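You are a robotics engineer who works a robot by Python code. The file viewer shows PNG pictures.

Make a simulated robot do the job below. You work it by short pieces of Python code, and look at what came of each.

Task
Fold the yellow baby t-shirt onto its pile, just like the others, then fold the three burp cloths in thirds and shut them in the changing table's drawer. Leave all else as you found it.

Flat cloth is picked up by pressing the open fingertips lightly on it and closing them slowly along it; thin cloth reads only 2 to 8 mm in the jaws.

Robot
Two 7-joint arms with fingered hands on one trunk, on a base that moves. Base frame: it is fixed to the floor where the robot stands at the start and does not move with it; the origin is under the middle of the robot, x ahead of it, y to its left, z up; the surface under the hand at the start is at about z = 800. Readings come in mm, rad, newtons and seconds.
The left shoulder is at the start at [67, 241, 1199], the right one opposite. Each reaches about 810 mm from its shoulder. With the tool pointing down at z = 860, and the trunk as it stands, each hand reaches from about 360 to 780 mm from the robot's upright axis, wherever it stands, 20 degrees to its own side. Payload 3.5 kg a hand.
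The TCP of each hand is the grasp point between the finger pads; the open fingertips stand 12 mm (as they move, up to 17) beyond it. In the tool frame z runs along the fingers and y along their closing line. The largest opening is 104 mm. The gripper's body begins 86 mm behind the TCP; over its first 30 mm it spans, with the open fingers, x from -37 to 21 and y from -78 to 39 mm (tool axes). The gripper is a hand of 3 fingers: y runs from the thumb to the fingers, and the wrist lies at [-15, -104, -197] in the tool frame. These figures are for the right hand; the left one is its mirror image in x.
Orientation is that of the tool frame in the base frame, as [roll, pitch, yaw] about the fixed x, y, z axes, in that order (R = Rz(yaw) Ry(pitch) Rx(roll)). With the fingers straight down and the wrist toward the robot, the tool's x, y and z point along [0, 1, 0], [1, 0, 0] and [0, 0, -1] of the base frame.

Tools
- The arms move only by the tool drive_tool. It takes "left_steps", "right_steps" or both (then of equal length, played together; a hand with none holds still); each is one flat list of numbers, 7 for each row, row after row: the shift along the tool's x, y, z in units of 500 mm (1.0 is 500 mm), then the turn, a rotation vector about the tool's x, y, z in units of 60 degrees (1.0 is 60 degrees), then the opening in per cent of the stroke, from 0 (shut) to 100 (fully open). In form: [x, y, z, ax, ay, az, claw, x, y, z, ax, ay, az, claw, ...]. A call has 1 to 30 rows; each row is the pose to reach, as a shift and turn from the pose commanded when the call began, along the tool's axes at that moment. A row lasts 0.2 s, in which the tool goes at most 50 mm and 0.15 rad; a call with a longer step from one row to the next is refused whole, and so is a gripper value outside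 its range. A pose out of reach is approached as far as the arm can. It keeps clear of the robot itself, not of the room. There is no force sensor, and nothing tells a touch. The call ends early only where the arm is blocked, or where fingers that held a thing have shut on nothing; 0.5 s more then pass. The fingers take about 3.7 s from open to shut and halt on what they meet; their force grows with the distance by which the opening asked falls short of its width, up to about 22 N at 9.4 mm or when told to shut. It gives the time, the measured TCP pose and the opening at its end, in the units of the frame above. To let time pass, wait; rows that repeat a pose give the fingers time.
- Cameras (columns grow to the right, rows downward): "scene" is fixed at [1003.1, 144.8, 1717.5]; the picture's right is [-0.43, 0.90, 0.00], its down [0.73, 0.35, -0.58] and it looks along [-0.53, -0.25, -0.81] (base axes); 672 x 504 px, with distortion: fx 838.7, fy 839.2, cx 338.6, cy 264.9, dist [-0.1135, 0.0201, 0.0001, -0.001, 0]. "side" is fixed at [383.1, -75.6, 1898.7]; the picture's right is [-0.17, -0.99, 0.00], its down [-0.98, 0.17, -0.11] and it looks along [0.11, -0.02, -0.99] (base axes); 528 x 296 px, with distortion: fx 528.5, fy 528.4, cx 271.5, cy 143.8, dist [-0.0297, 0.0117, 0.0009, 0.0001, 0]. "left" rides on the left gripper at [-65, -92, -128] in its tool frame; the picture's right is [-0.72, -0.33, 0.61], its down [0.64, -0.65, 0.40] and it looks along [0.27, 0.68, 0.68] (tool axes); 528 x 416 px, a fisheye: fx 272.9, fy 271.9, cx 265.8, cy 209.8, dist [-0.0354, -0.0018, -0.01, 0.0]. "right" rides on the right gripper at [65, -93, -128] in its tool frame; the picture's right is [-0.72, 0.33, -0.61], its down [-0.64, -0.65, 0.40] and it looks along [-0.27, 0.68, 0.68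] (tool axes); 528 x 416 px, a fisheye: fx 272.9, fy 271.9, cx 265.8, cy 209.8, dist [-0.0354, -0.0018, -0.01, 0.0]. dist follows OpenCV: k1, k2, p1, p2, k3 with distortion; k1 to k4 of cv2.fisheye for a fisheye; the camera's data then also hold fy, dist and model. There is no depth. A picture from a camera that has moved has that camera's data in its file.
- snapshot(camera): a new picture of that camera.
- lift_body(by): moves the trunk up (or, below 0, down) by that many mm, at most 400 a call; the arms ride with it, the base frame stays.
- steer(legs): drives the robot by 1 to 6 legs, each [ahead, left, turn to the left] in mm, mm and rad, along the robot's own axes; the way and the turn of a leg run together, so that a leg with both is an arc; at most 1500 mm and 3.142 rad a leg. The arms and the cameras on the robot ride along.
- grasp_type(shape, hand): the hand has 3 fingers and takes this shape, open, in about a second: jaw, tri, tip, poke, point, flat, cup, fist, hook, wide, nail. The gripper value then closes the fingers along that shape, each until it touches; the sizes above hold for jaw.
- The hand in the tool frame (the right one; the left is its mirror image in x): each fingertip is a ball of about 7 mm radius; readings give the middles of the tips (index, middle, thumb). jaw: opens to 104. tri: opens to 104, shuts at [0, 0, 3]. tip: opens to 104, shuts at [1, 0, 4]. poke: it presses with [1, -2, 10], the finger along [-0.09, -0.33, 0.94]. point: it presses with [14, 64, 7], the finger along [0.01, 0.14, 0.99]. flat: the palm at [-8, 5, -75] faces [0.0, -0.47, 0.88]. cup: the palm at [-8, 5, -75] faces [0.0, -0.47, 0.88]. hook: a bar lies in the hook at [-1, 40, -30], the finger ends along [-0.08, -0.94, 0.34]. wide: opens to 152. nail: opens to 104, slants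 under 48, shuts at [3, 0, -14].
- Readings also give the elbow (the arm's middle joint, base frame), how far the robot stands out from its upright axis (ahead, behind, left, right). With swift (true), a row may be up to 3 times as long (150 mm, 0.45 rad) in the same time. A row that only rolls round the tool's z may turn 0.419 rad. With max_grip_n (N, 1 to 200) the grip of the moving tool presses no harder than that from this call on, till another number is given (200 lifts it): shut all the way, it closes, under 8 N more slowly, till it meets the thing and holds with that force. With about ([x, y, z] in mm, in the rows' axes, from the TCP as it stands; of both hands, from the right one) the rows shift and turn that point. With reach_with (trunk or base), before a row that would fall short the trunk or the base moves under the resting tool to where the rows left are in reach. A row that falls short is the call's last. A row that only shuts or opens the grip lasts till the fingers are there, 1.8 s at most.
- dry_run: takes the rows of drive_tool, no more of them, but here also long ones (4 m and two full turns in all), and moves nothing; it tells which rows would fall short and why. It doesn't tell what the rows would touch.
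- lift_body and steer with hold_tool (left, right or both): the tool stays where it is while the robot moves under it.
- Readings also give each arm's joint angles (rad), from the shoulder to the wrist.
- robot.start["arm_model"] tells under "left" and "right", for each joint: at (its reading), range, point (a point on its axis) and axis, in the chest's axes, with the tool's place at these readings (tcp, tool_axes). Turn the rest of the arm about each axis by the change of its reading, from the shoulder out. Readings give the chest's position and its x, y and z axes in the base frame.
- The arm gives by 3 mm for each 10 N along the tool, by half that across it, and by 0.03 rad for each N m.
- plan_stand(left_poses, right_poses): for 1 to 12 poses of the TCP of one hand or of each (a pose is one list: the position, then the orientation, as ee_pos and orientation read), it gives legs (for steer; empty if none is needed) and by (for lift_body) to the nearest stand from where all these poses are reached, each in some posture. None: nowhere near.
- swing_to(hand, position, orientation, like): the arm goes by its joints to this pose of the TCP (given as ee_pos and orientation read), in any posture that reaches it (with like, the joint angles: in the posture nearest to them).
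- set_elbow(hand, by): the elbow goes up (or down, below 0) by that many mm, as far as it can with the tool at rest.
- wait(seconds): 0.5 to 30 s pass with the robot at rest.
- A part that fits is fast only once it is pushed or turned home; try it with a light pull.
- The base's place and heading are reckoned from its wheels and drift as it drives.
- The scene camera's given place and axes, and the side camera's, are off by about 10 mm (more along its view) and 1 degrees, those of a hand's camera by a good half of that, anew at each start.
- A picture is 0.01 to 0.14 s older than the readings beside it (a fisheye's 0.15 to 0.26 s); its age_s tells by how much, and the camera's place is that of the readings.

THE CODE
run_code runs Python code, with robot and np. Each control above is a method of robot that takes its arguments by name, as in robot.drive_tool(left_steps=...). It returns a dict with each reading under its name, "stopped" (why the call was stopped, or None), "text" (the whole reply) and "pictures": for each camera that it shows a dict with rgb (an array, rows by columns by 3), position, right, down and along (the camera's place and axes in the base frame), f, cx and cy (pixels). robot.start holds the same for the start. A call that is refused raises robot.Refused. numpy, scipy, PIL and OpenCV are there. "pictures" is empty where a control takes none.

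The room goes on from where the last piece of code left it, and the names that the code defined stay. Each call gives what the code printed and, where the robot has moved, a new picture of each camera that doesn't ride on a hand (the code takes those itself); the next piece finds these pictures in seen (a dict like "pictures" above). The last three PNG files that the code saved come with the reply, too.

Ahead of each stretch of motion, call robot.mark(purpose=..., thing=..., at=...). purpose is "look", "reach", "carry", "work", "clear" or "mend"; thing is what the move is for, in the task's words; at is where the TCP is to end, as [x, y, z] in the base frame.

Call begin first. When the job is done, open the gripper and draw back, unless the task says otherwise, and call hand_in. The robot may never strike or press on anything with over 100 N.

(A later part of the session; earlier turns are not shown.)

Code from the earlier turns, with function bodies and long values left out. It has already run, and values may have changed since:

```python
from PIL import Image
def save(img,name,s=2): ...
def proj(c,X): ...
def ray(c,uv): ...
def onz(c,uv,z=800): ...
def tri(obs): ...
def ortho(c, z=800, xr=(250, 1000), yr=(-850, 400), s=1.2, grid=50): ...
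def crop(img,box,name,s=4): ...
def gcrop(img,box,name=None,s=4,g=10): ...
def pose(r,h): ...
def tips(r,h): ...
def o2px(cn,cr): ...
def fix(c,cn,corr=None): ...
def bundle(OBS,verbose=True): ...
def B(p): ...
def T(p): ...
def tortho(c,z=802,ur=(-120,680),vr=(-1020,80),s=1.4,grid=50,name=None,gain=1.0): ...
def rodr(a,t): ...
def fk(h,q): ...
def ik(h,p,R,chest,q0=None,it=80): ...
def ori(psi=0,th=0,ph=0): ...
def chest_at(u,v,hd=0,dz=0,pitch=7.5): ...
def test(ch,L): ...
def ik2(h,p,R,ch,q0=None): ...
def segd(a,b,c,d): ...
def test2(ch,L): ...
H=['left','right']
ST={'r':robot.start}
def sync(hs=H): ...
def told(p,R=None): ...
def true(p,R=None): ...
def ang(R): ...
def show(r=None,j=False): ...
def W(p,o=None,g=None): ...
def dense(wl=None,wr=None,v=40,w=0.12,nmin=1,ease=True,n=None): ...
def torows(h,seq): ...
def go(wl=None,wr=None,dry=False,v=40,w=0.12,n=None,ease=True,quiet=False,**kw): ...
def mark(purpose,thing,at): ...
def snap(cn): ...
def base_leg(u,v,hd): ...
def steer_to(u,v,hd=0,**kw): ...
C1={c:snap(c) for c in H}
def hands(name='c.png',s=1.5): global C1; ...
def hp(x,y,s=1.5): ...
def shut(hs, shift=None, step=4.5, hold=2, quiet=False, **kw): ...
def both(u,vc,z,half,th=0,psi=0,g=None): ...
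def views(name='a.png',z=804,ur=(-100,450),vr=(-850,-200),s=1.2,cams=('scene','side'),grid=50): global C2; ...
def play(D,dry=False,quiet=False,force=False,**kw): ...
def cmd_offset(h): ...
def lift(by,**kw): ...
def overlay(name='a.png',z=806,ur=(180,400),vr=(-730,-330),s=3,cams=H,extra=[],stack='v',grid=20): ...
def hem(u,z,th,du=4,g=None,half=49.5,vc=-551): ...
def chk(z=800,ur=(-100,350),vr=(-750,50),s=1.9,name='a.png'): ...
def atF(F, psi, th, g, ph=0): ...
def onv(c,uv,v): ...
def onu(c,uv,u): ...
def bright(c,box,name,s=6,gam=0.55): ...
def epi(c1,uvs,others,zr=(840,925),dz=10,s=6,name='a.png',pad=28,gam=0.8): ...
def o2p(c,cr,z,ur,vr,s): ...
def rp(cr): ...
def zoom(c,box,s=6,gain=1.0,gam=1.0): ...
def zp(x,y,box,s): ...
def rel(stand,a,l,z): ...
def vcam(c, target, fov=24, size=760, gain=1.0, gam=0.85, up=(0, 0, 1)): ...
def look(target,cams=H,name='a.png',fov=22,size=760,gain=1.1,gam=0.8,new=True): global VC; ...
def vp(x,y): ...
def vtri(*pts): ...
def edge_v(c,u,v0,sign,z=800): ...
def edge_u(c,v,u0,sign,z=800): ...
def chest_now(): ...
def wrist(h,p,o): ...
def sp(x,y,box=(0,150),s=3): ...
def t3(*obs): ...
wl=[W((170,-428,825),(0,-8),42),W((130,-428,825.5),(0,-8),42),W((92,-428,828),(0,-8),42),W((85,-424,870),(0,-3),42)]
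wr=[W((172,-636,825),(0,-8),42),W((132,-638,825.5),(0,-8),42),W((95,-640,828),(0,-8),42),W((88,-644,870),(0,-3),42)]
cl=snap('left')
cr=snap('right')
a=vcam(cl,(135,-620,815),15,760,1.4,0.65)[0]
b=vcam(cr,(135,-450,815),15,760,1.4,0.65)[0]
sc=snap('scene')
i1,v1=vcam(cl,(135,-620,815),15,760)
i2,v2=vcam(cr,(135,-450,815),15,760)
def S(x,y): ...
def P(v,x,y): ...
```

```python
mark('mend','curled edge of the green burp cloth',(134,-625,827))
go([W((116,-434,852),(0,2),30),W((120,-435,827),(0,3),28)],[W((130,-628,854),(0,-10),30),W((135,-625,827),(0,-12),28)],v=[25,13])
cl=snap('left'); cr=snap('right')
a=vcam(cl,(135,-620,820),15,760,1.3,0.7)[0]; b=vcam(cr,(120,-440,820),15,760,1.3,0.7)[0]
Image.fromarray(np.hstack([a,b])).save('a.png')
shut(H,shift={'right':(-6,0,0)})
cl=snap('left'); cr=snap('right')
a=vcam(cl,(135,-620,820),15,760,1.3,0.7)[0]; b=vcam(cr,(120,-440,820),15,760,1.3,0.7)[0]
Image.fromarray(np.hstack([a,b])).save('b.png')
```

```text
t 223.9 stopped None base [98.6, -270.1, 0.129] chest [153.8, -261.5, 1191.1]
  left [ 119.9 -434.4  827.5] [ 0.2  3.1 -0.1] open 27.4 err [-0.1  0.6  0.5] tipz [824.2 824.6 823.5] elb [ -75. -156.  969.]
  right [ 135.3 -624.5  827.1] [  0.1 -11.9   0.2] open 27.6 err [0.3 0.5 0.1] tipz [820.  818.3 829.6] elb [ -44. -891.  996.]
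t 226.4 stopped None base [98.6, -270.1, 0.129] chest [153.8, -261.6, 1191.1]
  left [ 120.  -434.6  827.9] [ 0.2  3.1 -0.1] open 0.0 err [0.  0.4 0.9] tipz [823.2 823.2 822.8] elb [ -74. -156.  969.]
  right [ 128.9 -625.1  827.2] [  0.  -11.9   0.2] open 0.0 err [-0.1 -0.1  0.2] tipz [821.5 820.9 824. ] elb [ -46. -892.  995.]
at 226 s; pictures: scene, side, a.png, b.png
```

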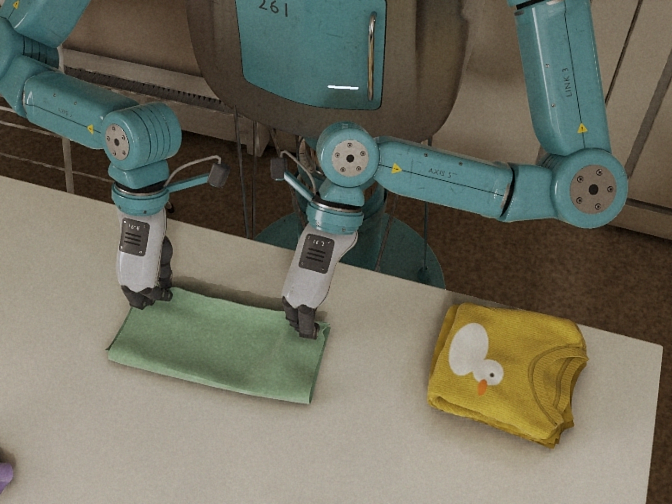

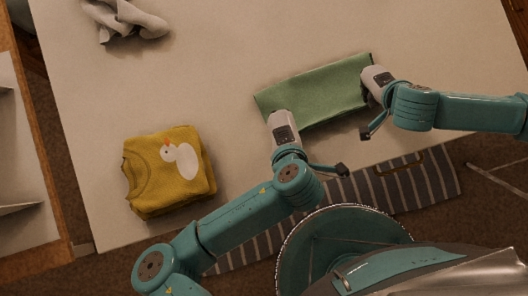

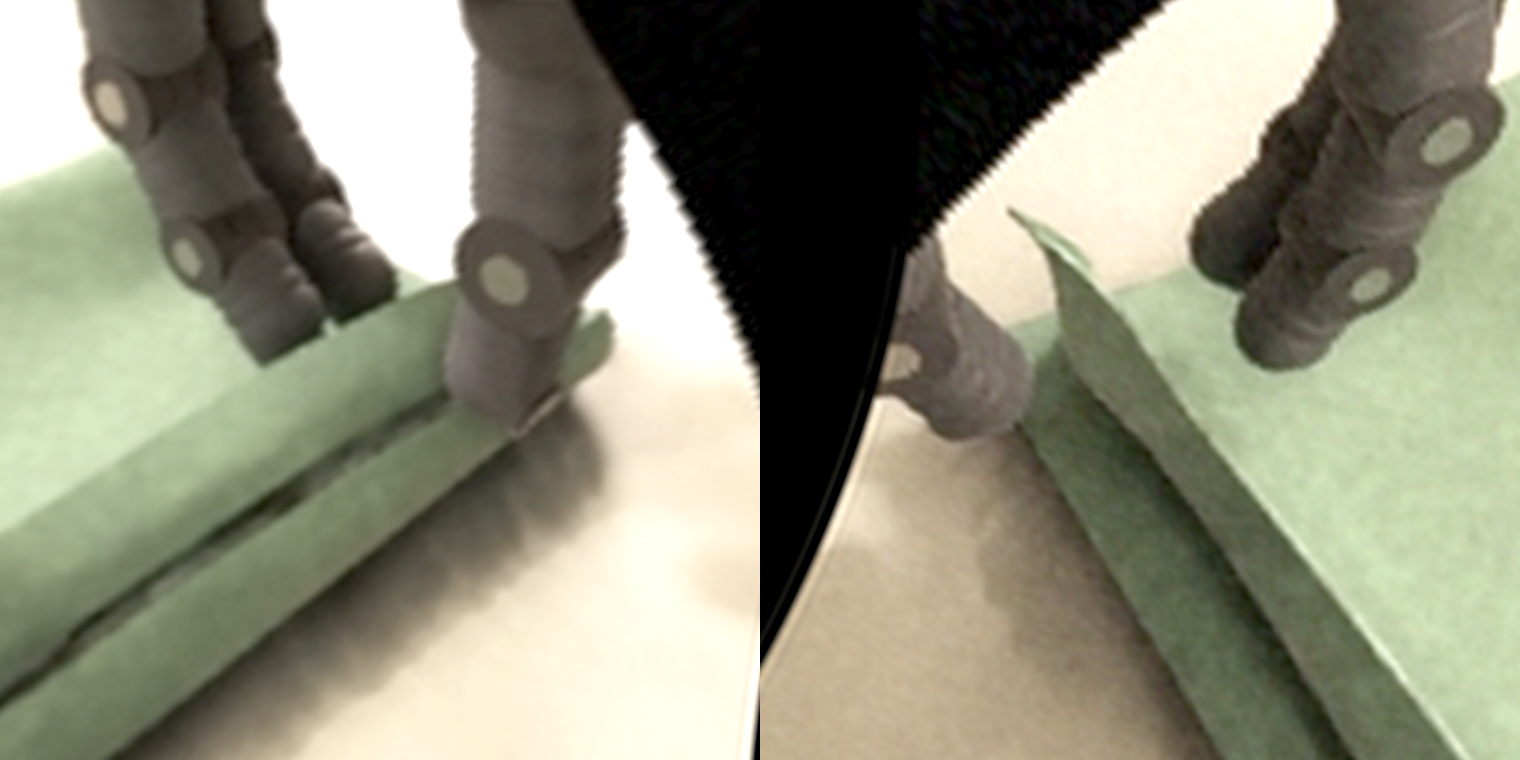

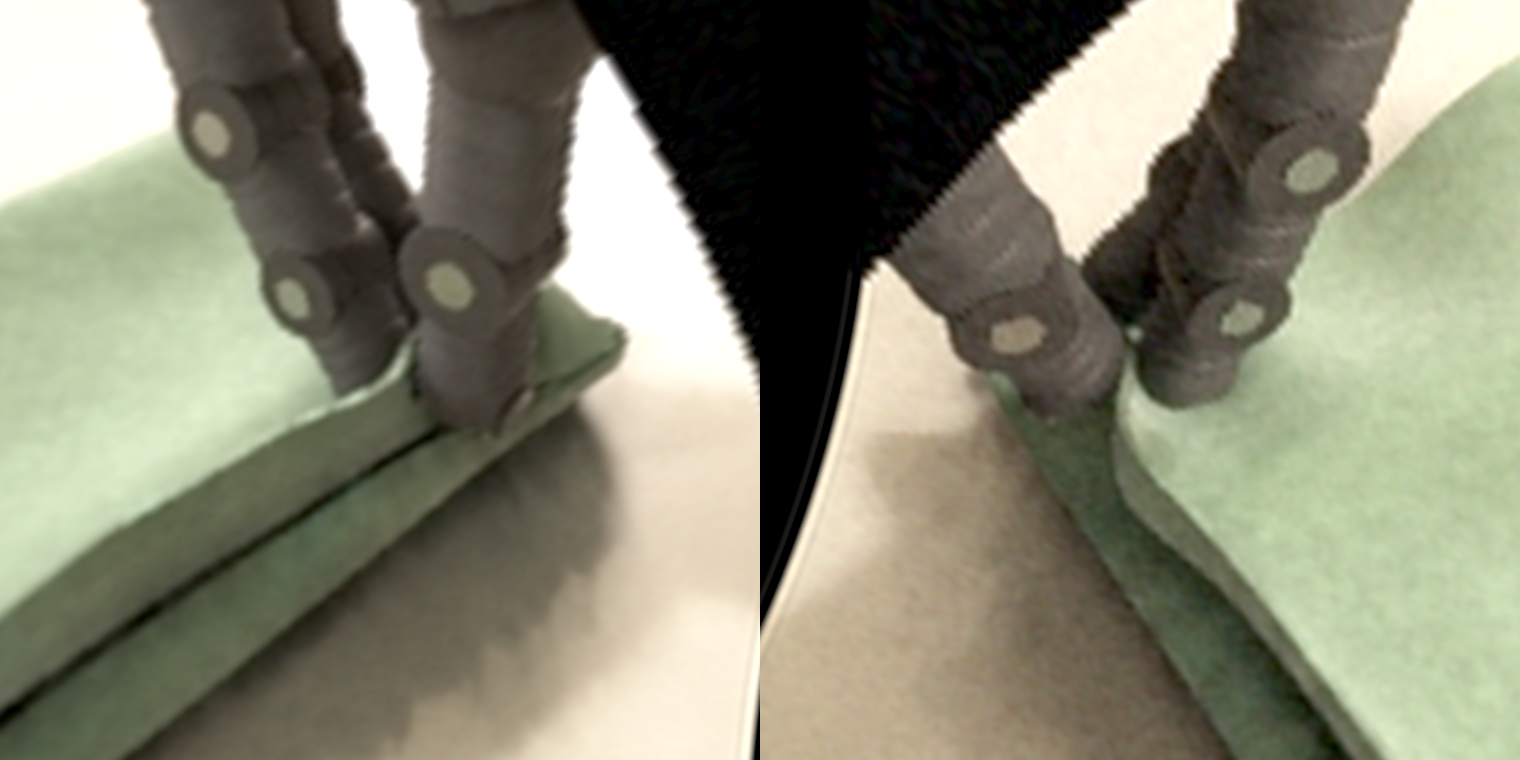

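```python
mark('mend','top flap of the green burp cloth',(135,-625,832))
go([W((130,-434,852),(0,15),0),W((155,-433,880),(0,32),0)],[W((143,-625,852),(0,8),0),W((170,-624,880),(0,32),0)],v=16)
hands()
zoom(snap('scene'),(60,220,380,440),4,1.35,0.9).save('b.png')
```

```text
t 228.5 stopped None base [98.6, -270.1, 0.129] chest [154.1, -261.5, 1190.4]
  left [ 154.9 -432.9  881.2] [-0.1 31.9  0.1] open 0.0 err [-0.1  0.1  1.2] tipz [880.4 878.3 875.5] elb [ -85. -143.  968.]
  right [ 169.3 -622.7  881. ] [ 0.2 32.1  0. ] open 0.0 err [-0.7  1.3  1. ] tipz [878.5 877.5 875. ] elb [ -74. -914.  983.]
at 229 s; pictures: scene, side, c.png, b.png
```

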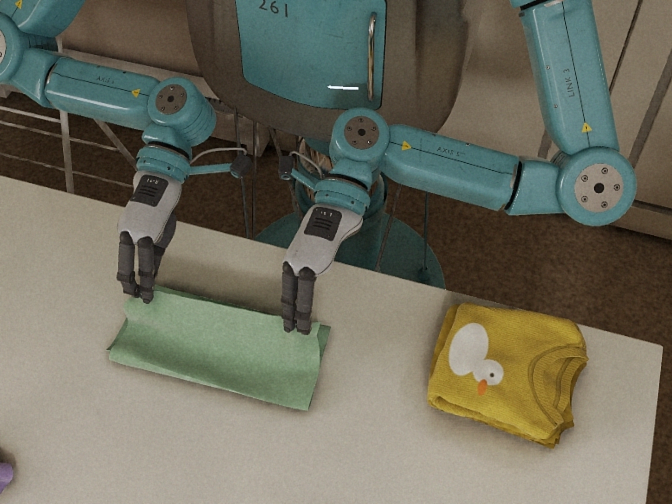

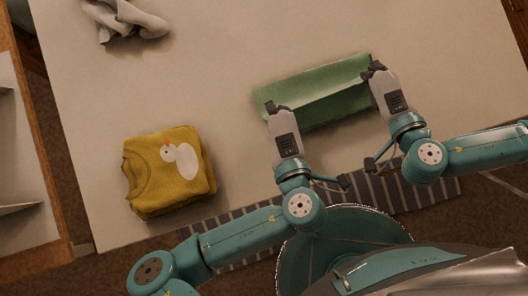

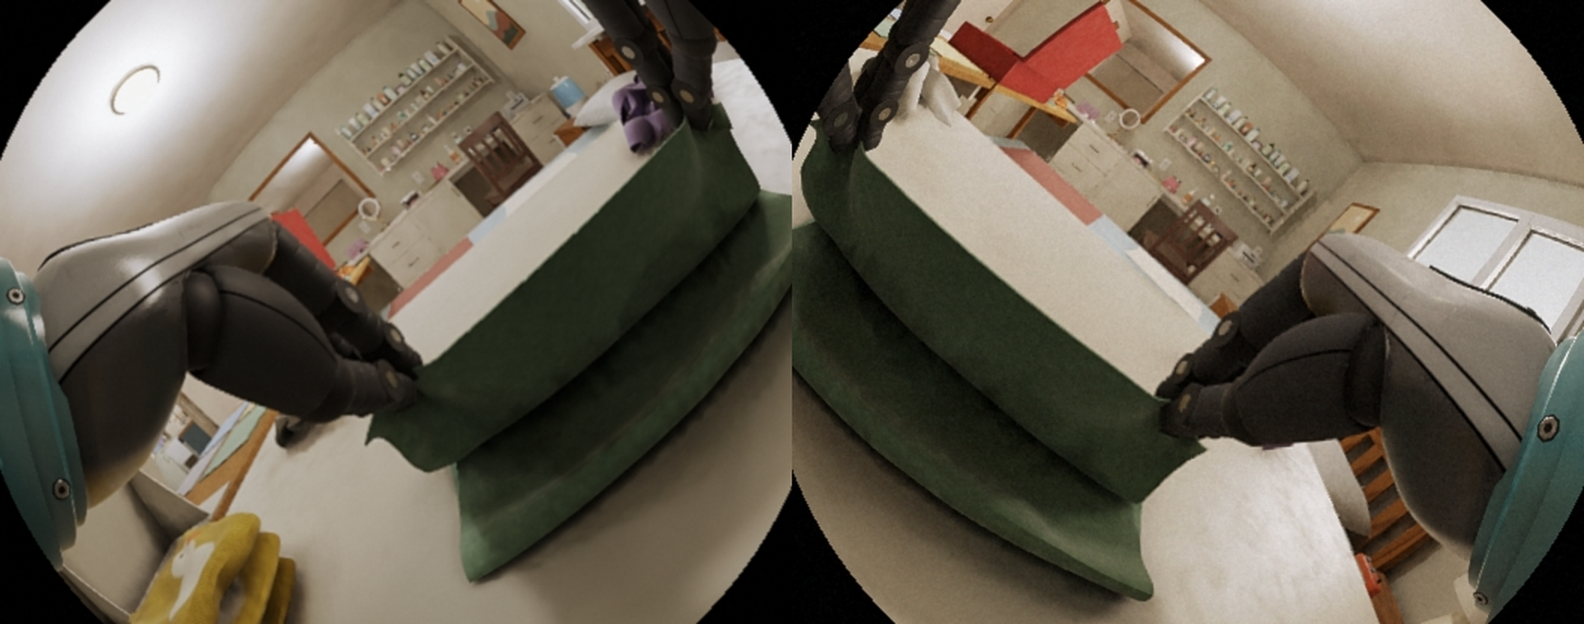

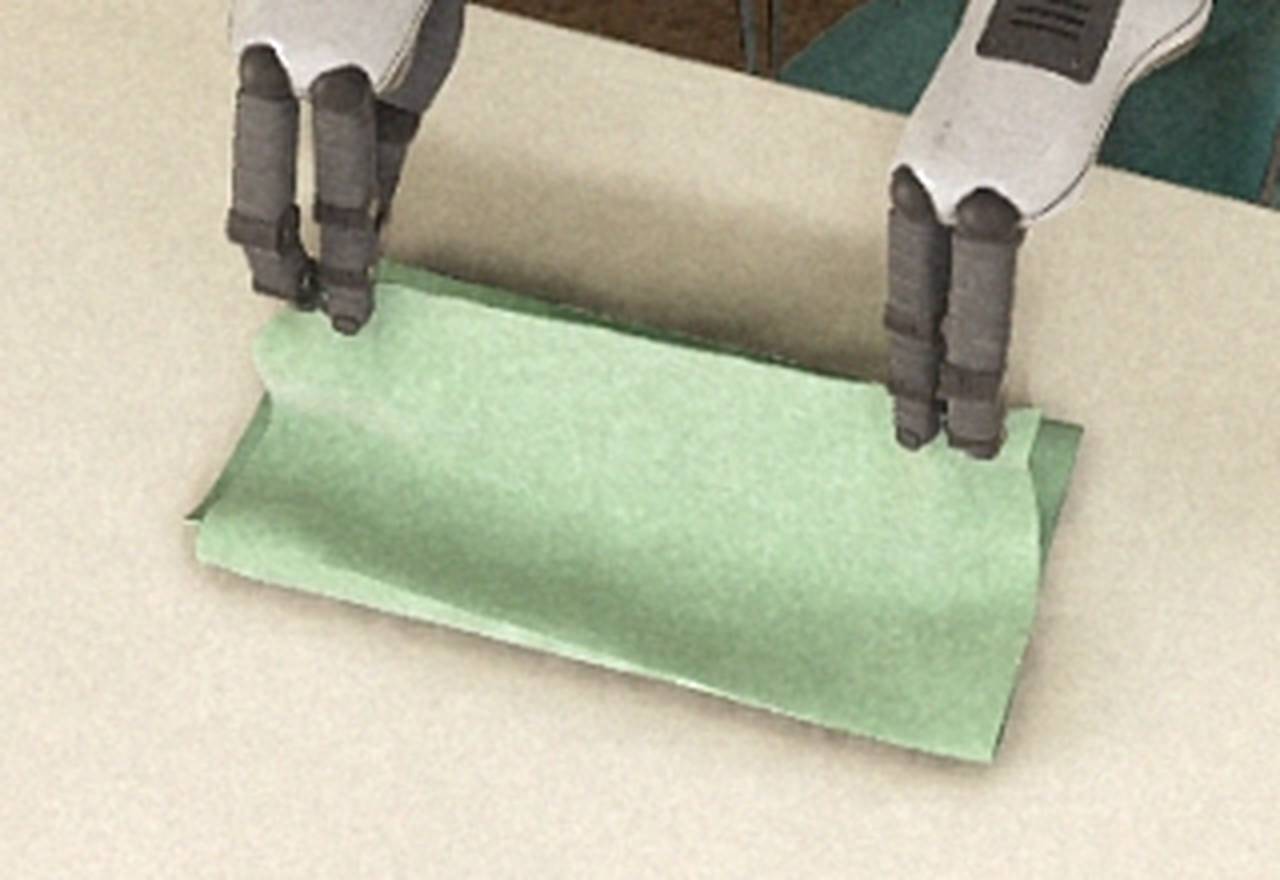

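```python
go([W((188,-432,908),(0,30),0),W((222,-431,920),(0,28),0)],[W((202,-623,910),(0,30),0),W((237,-622,922),(0,28),0)],v=18,quiet=True)
zoom(snap('scene'),(60,220,380,440),4,1.35,0.9).save('b.png')
go([W((180,-432,898),(0,35),0),W((142,-433,862),(0,42),0),W((122,-434,832),(0,46),0)],[W((194,-623,898),(0,35),0),W((156,-624,862),(0,42),0),W((136,-625,833),(0,46),0)],v=20)
views('a.png',z=810,ur=(60,340),vr=(-700,-370),s=2.3,cams=('scene','side'),grid=20)
hands()
```

```text
t 232.6 stopped None base [98.6, -270.1, 0.129] chest [153.8, -261.6, 1191.1]
  left [ 121.  -434.6  832.9] [-0.2 46.1 -0.1] open 0.0 err [-1.  -0.6  0.9] tipz [832.9 831.2 826.8] elb [-130. -146.  942.]
  right [ 134.5 -624.5  833.5] [ 0.  46.   0.1] open 0.0 err [-1.5  0.5  0.5] tipz [832.  830.3 827.4] elb [-116. -911.  954.]
at 233 s; pictures: scene, side, b.png, a.png, c.png
```

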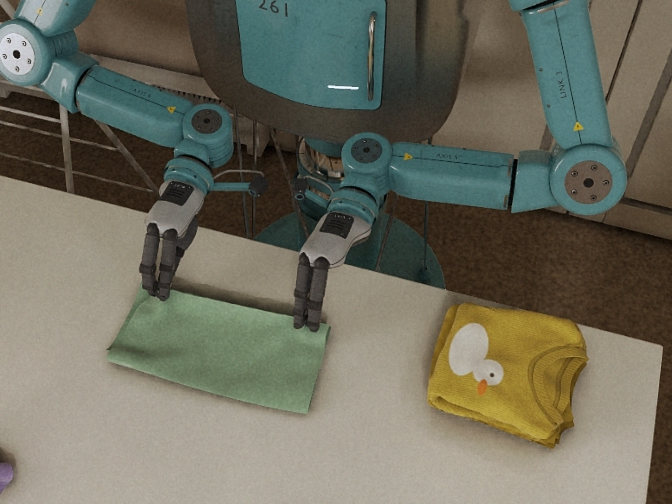

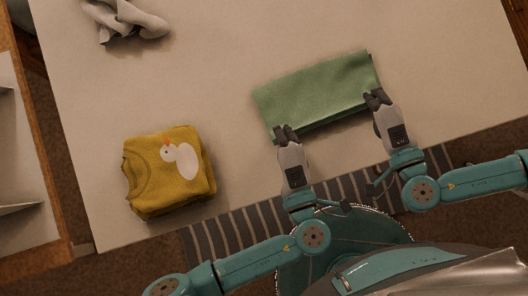

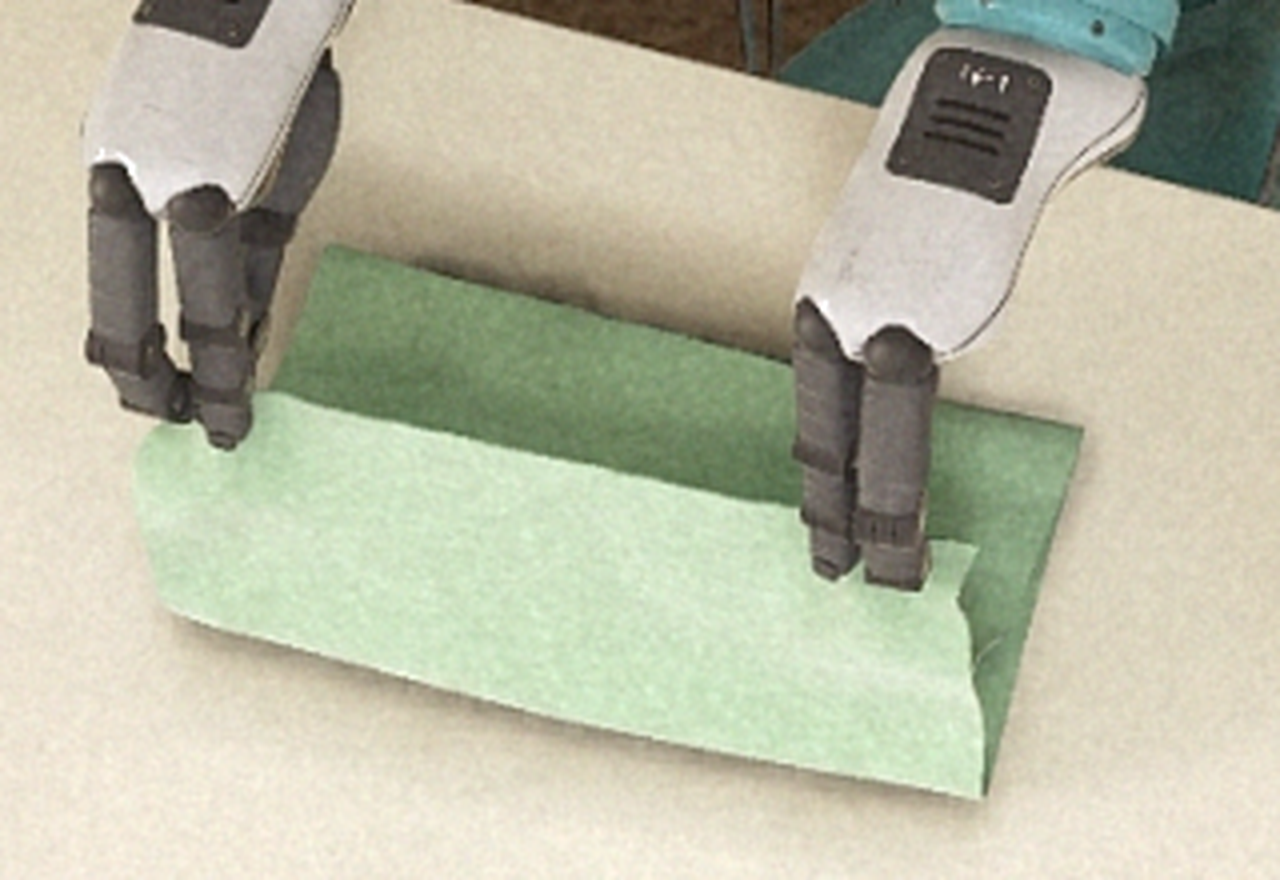

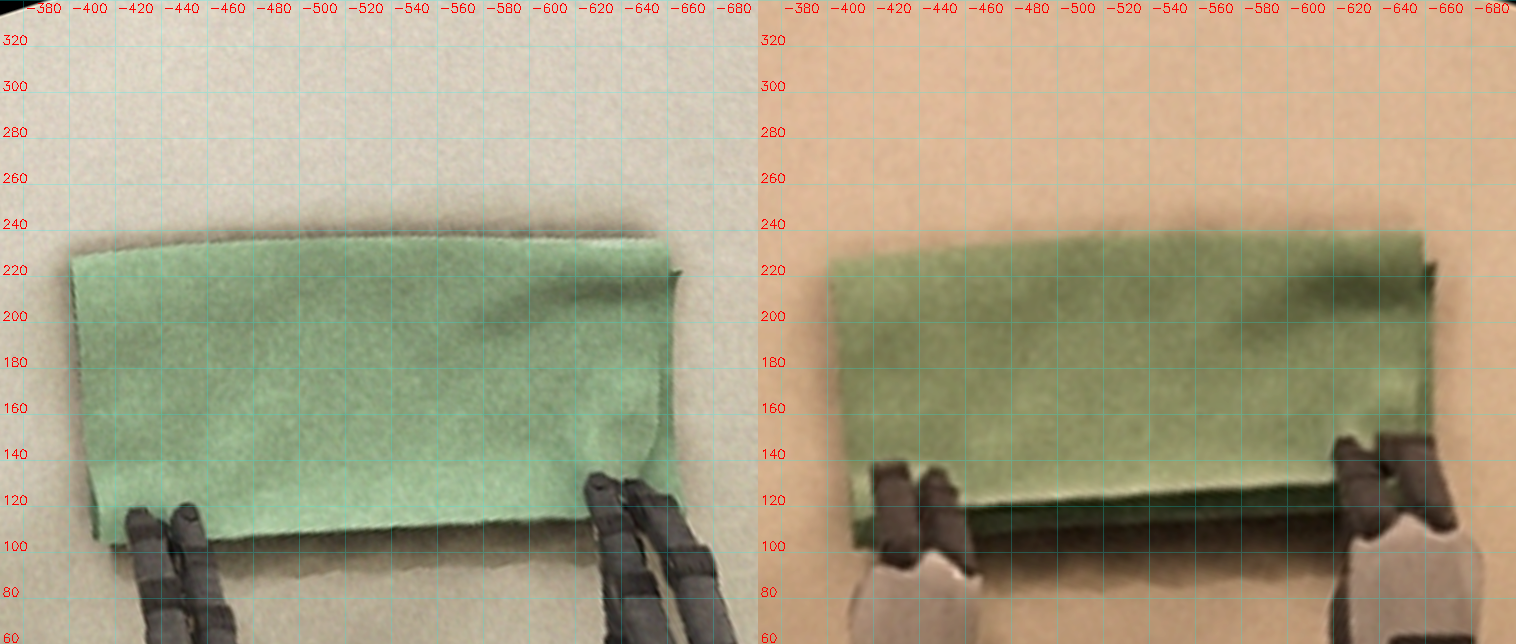

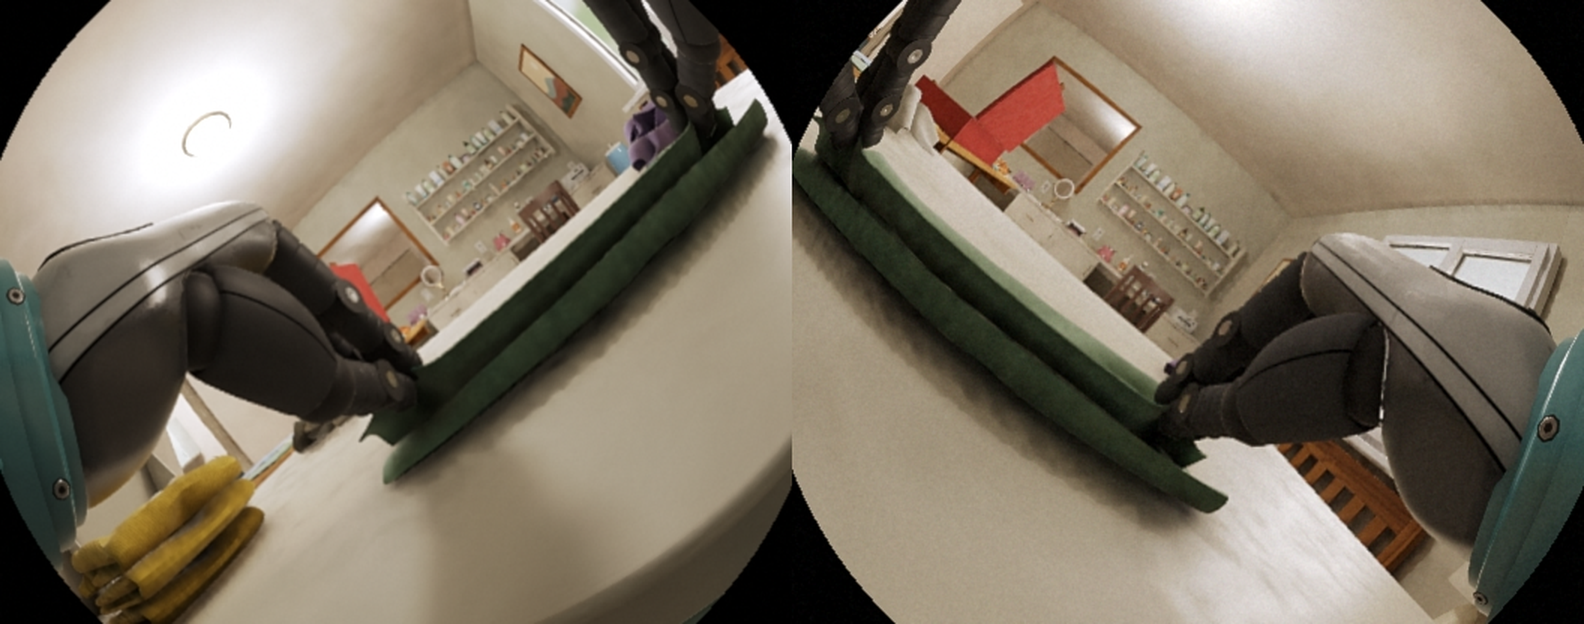

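```python
wl=[W((116,-434,831),(0,46),0),W((110,-434,834),(0,44),22),W((88,-432,845),(0,38),32),W((110,-415,895),(0,20),36),W((215,-365,935),(5,10),36),W((290,-335,940),(10,10),36)]
wr=[W((130,-625,832),(0,46),0),W((124,-625,835),(0,44),22),W((102,-626,846),(0,38),32),W((125,-630,880),(0,18),50),W((172,-634,855),(0,2),68),W((177,-635,815),(0,0),70)]
if go(wl,wr,dry=True,v=[8,10,20,35,40,30]):
    mark('clear','green burp cloth',(102,-626,846))
    go(wl[:3],wr[:3],v=[8,10,20],quiet=True)
    mark('reach','green burp cloth (to slide it aside)',(177,-635,815))
    go(wl[3:],wr[3:],v=[35,40,30])
    views('a.png',z=810,ur=(60,340),vr=(-700,-370),s=2.3,cams=('scene','side'),grid=20)
    hands()
```

```text
17 rows: every row is in reach
t 237.4 stopped None base [98.6, -270.1, 0.129] chest [153.9, -261.5, 1190.1]
  left [ 289.9 -334.6  940.6] [10.2  9.9  0. ] open 35.9 err [-0.1  0.4  0.6] tipz [940.8 940.9 933.1] elb [ -22. -143. 1031.]
  right [ 177.2 -634.8  816.6] [ 0.2 -0.  -0. ] open 69.2 err [0.2 0.2 1.6] tipz [813.3 812.6 813.5] elb [ -54. -898.  990.]
at 237 s; pictures: scene, side, a.png, c.png
```

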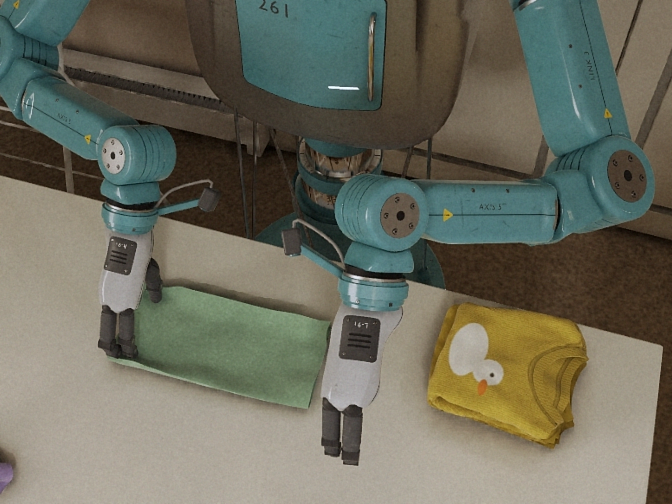

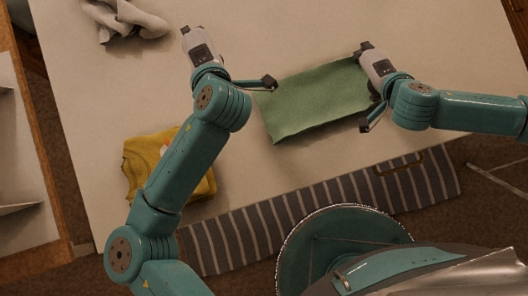

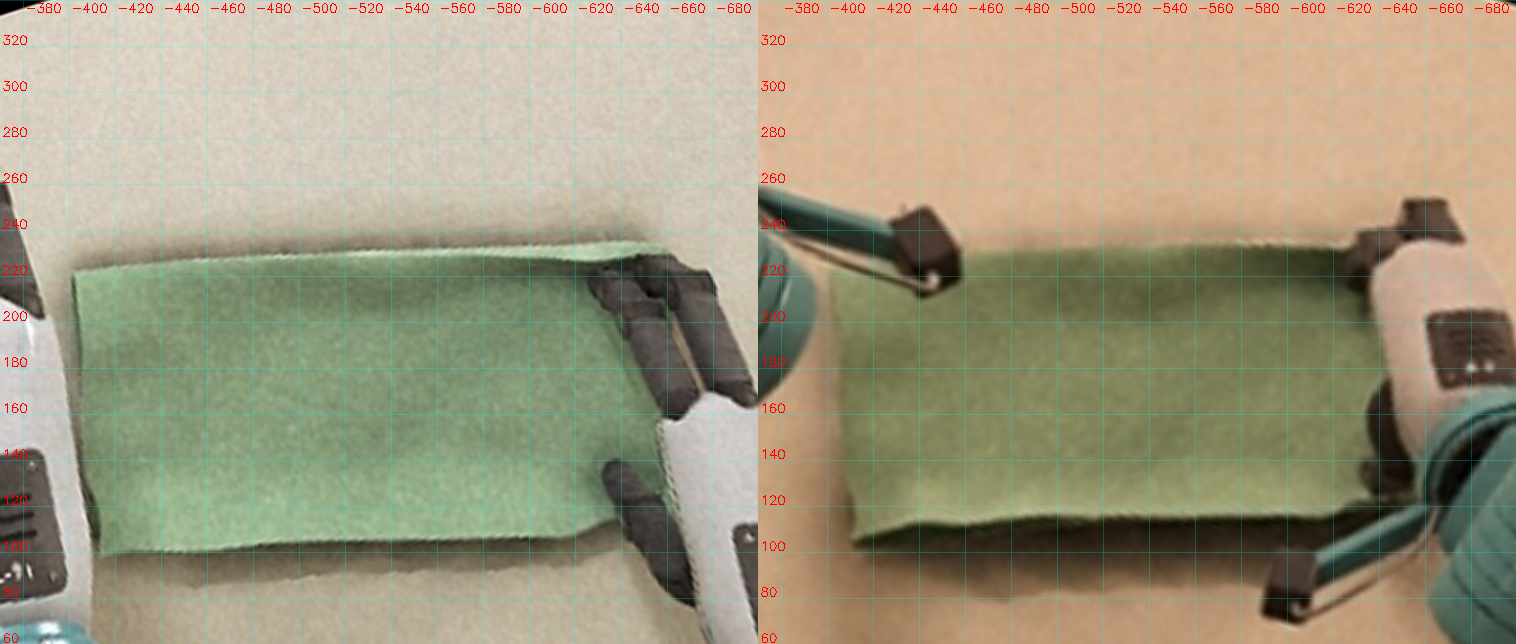

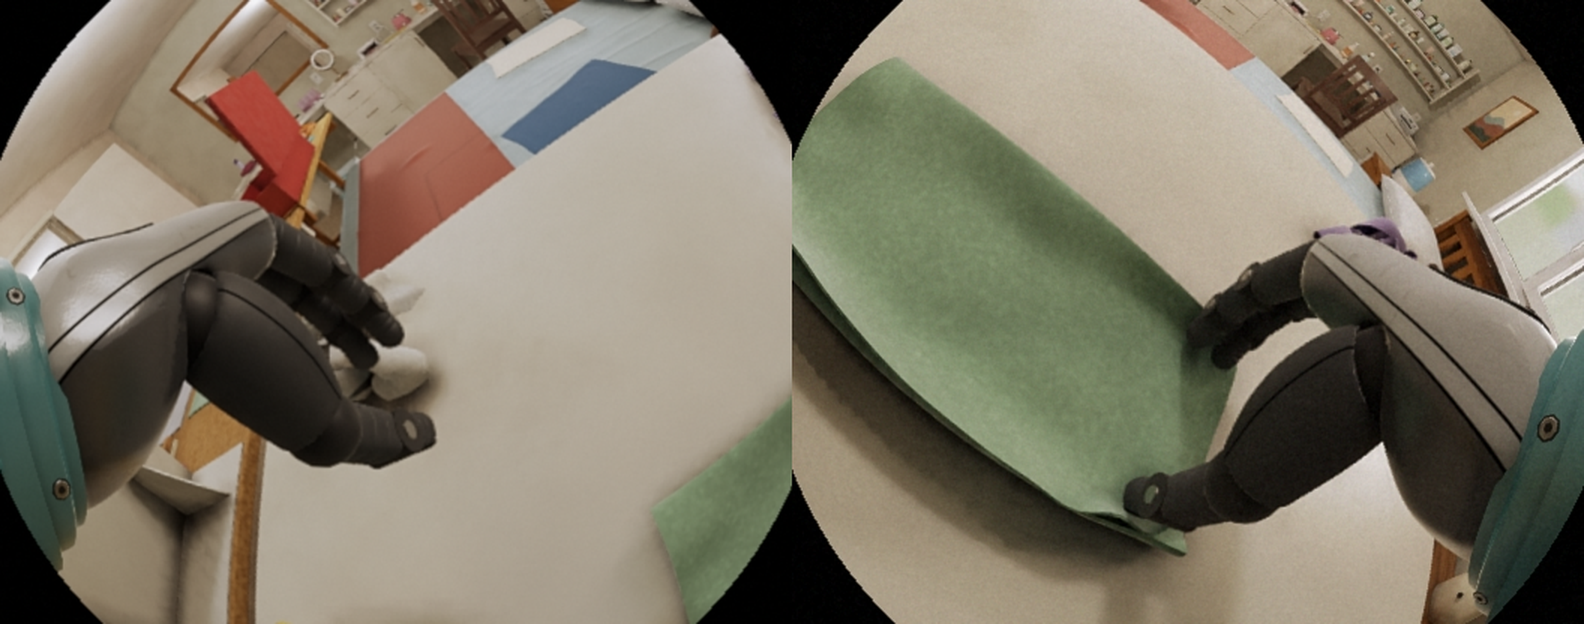

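```python
sc=snap('scene'); sd=snap('side')
print('foot',T(onz(sc,np.array([171,209.]),0)), T(onz(sd,np.array([467,165.]),0)))
for p in [(60,74),(54,0),(0,3),(69,190)]:
    print(p,np.round(T(onv(sc,np.array(p,float),-1085))))
test2(chest_now(),[('end',None,None,(88,-862,815),(-2,0)),('end yaw',None,None,(88,-862,815),(-20,0)),('purple',None,None,(390,-830,815),(0,0))])
for k,c in C1.items(): pass
```

```text
foot [[ -579.8582817  -1078.10719713    -0.        ]] [[  -96.8259128  -1076.64461276     0.        ]]
(60, 74) [ -865. -1280.   669.]
(54, 0) [ -911. -1274.   802.]
(0, 3) [ -783. -1291.   891.]
(69, 190) [ -779. -1292.   434.]
end | r e0 [-0.1, 0.4, 0.2, 2.2, 0.4, -1.4, 0.1] el[-278, -888, 913]
end yaw | r e0 [-0.1, 0.4, 0.1, 2.3, 0.1, -1.5, 0.5] el[-272, -885, 911]
purple | r e0 [1.1, 0.3, -0.4, 0.7, 0.5, -0.9, 0.0] el[7, -842, 1031]
at 237 s; pictures: none, as the robot has not moved
```

```python
mark('carry','green burp cloth (slide aside)',(86,-858,815))
r=go(None,[W((150,-720,815),(-0.7,0),70),W((112,-800,815),(-1.5,0),70)],v=30)
if T(true(r['right_elbow']))[1]>-985:
    r=go(None,[W((86,-858,815),(-2,0),70)],v=25)
views('a.png',z=810,ur=(-20,300),vr=(-950,-550),s=1.9,cams=('scene','side'),grid=20)
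hands()
```

```text
t 239.3 stopped None base [98.6, -270.0, 0.131] chest [154.2, -261.1, 1190.9]
  left [ 290.2 -333.9  940.3] [10.1  9.9 -0. ] open 35.9 err [0.2 1.1 0.3] tipz [940.5 940.6 932.8] elb [ -22. -142. 1032.]
  right [ 112.3 -799.   815.3] [-1.3  0.3  0.1] open 69.5 err [0.3 1.  0.3] tipz [812.2 812.  812. ] elb [ -161. -1030.  1066.]
at 239 s; pictures: scene, side, a.png, c.png
```

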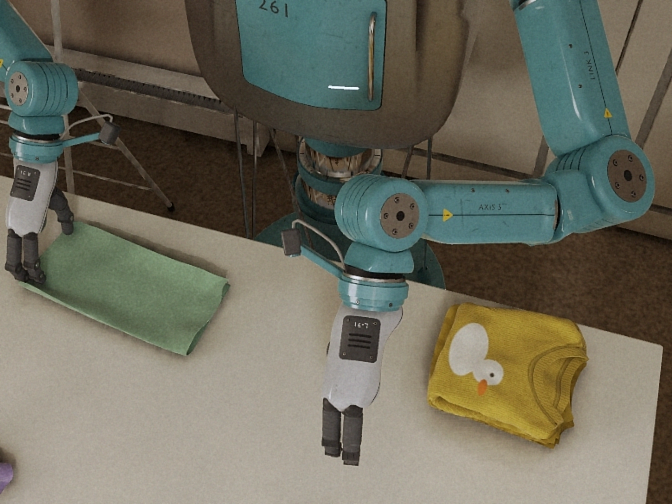

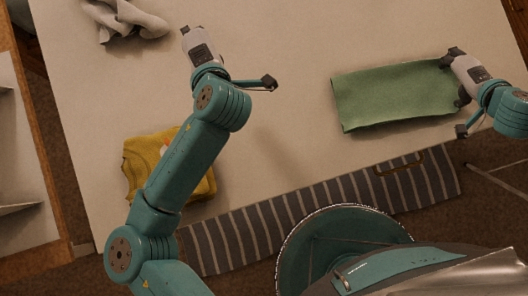

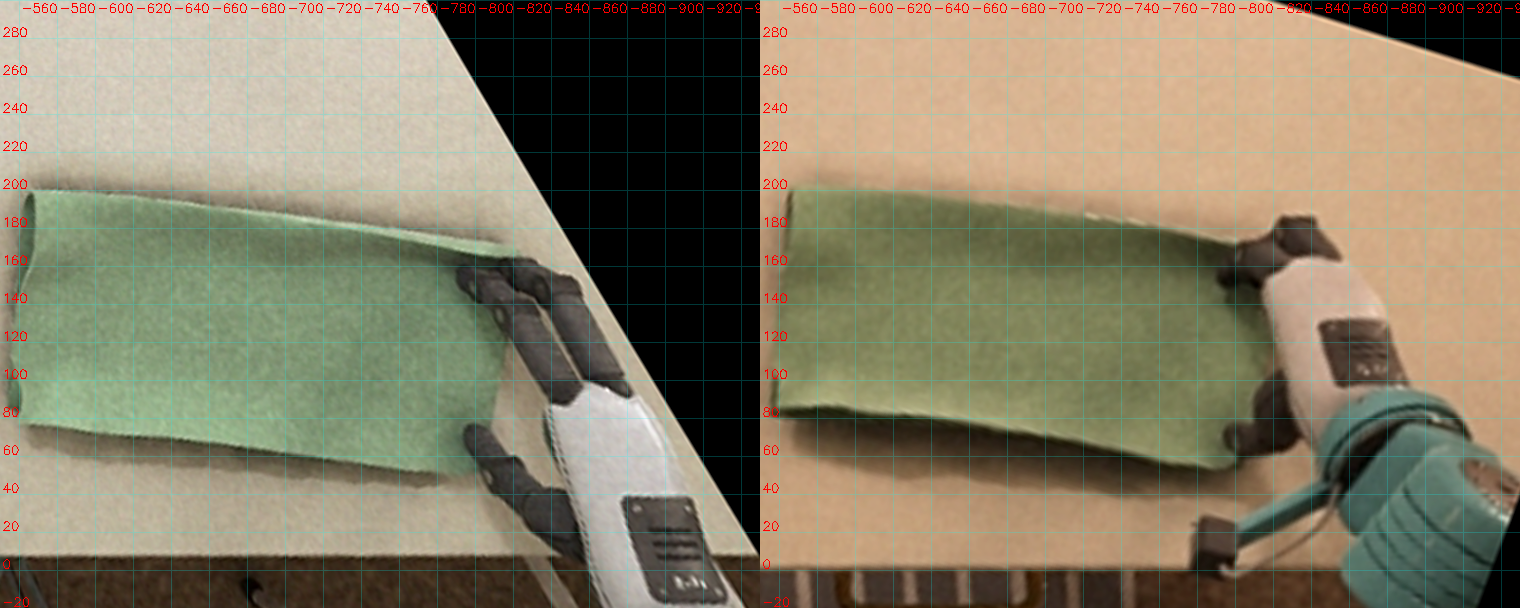

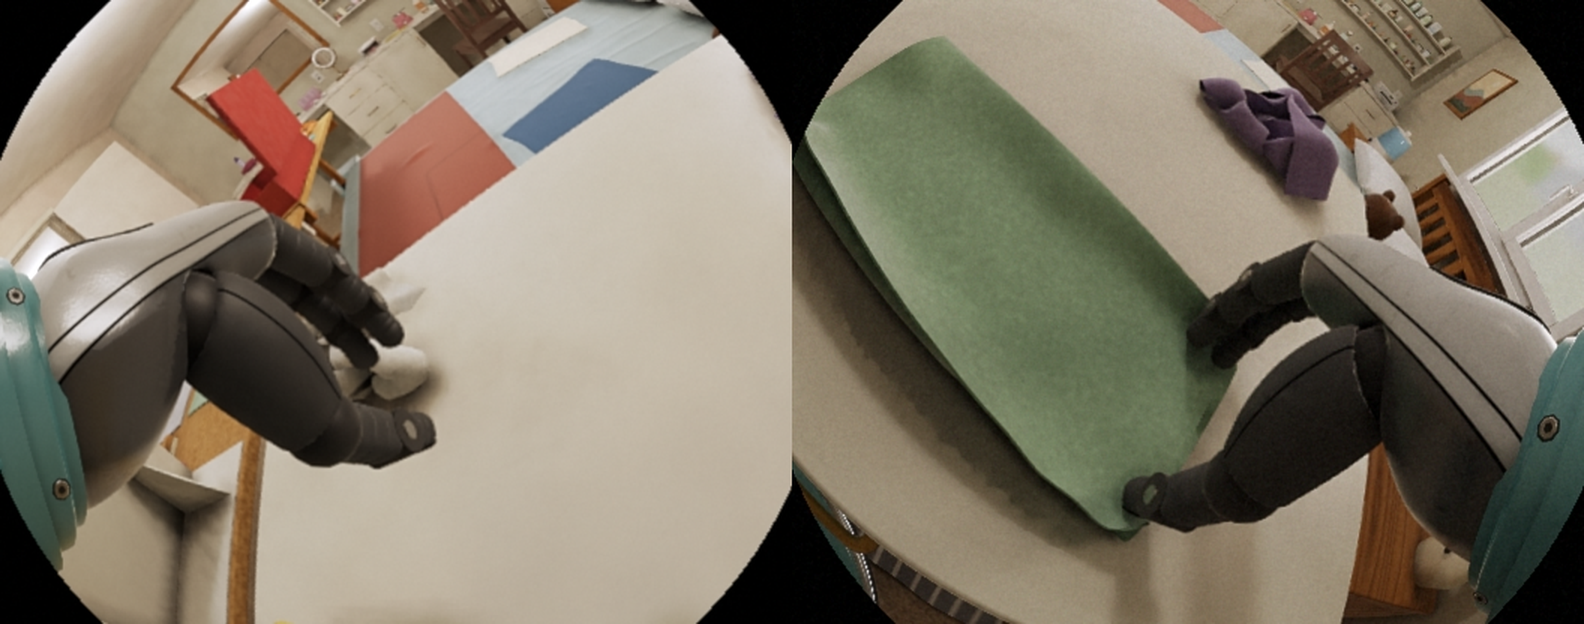

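```python
show(j=True)
r=robot.set_elbow(hand='right',by=-130); ST['r']=r; show(j=True)
zoom(snap('scene'),(0,0,240,230),4,1.35,0.9).save('b.png')
```

```text
t 239.3 stopped None base [98.6, -270.0, 0.131] chest [154.2, -261.1, 1190.9]
  left [ 290.2 -333.9  940.3] [10.1  9.9 -0. ] open 35.9 err [0.2 1.1 0.3] tipz [940.5 940.6 932.8] elb [ -22. -142. 1032.]
     q [1.018, 0.565, -0.876, 1.813, 0.326, -1.517, 1.007] [[-5.6, 25.3, 4.2], [10.9, 25.1, 4.1], [1.0, -26.6, 3.0]]
  right [ 112.3 -799.   815.3] [-1.3  0.3  0.1] open 69.5 err [0.3 1.  0.3] tipz [812.2 812.  812. ] elb [ -161. -1030.  1066.]
     q [0.634, 1.15, -1.038, 2.229, 0.36, -1.136, 1.206] [[5.3, 41.9, 3.3], [-11.0, 42.1, 3.5], [-0.6, -43.1, 3.1]]
t 240.4 stopped stopped (right hand): the arm was blocked; the commanded pose is now the measured one base [98.6, -270.1, 0.129] chest [154.3, -260.5, 1190.3]
  left [ 290.3 -333.6  941. ] [10.  10.  -0.1] open 35.9 err [0.3 1.4 1. ] tipz [941.3 941.3 933.4] elb [ -22. -142. 1032.]
     q [1.021, 0.565, -0.874, 1.817, 0.326, -1.52, 1.007] [[-5.6, 25.3, 4.2], [10.9, 25.1, 4.1], [1.0, -26.6, 3.0]]
  right [ 112.1 -799.5  815.6] [-1.3  0.2 -0.1] open 69.5 err [0.1 0.5 0.6] tipz [812.4 812.3 812.3] elb [ -165. -1029.  1061.]
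     q [0.583, 1.138, -0.976, 2.232, 0.363, -1.148, 1.176] [[5.3, 41.9, 3.3], [-11.0, 42.1, 3.5], [-0.6, -43.1, 3.1]]
at 240 s; pictures: scene, side, b.png
```

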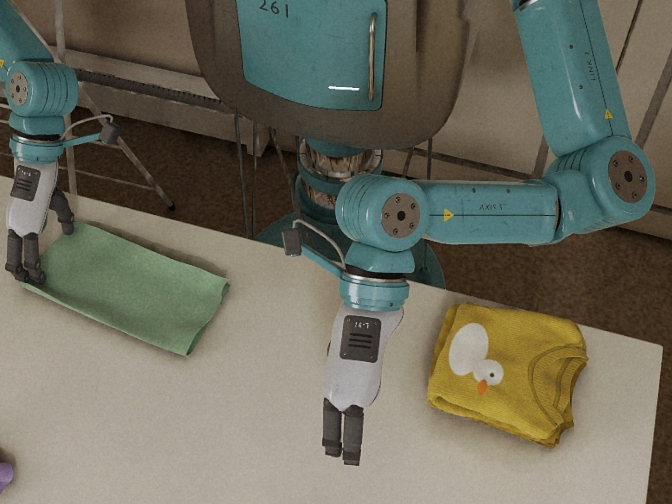

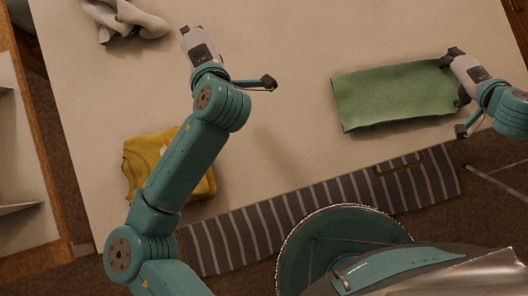

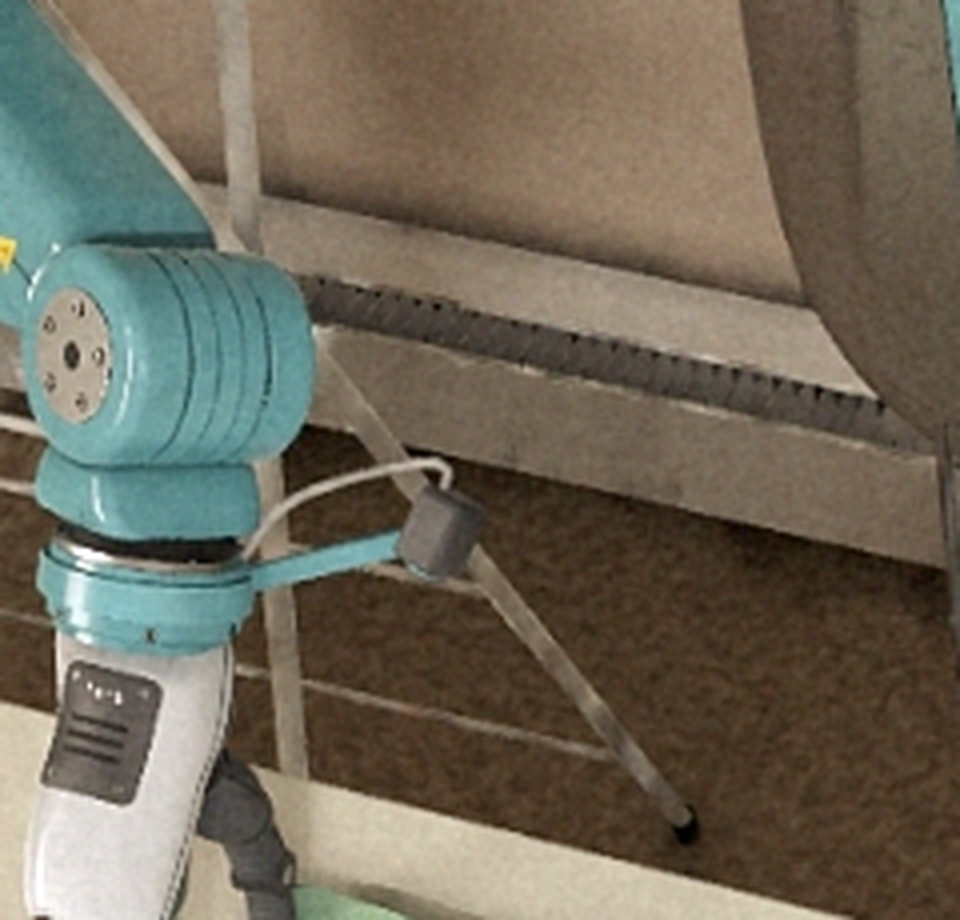

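```python
sync(['right'])
mark('mend','green burp cloth (take it at its left end, elbow clear of the rack)',(138,-598,850))
r=go(None,[W((122,-780,838),(-3,0),70),W((145,-690,862),(-6,0),70),W((140,-600,850),(-7,0),70)],v=[20,32,32])
show(j=True)
views('a.png',z=810,ur=(-20,300),vr=(-900,-500),s=1.9,cams=('scene','side'),grid=20)
a=snap('scene'); b=snap('side')
im=Image.new('RGB',(1500,760)); im.paste(zoom(a,(0,0,220,230),3,1.35,0.9),(0,0)); im.paste(zoom(b,(400,120,528,240),6,1.6,0.8),(700,0)); im.save('b.png')
```

```text
t 242.6 stopped None base [98.6, -270.1, 0.129] chest [154.1, -261.6, 1190.3]
  left [ 290.  -334.5  940.8] [10.1 10.   0. ] open 35.9 err [-0.   0.5  0.8] tipz [941.1 941.1 933.2] elb [ -22. -142. 1032.]
  right [ 139.5 -601.3  850.5] [-7.  -0.1  0. ] open 69.5 err [-0.5 -1.3  0.5] tipz [847.1 846.9 847.5] elb [ -49. -861.  974.]
t 242.6 stopped None base [98.6, -270.1, 0.129] chest [154.1, -261.6, 1190.3]
  left [ 290.  -334.5  940.8] [10.1 10.   0. ] open 35.9 err [-0.   0.5  0.8] tipz [941.1 941.1 933.2] elb [ -22. -142. 1032.]
     q [1.019, 0.565, -0.876, 1.815, 0.326, -1.518, 1.007] [[-5.6, 25.3, 4.2], [10.9, 25.1, 4.1], [1.0, -26.6, 3.0]]
  right [ 139.5 -601.3  850.5] [-7.  -0.1  0. ] open 69.5 err [-0.5 -1.3  0.5] tipz [847.1 846.9 847.5] elb [ -49. -861.  974.]
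     q [0.836, 0.405, -1.134, 2.058, 0.194, -1.773, 1.281] [[5.3, 41.9, 3.3], [-11.0, 42.1, 3.5], [-0.6, -43.1, 3.1]]
at 243 s; pictures: scene, side, a.png, b.png
```

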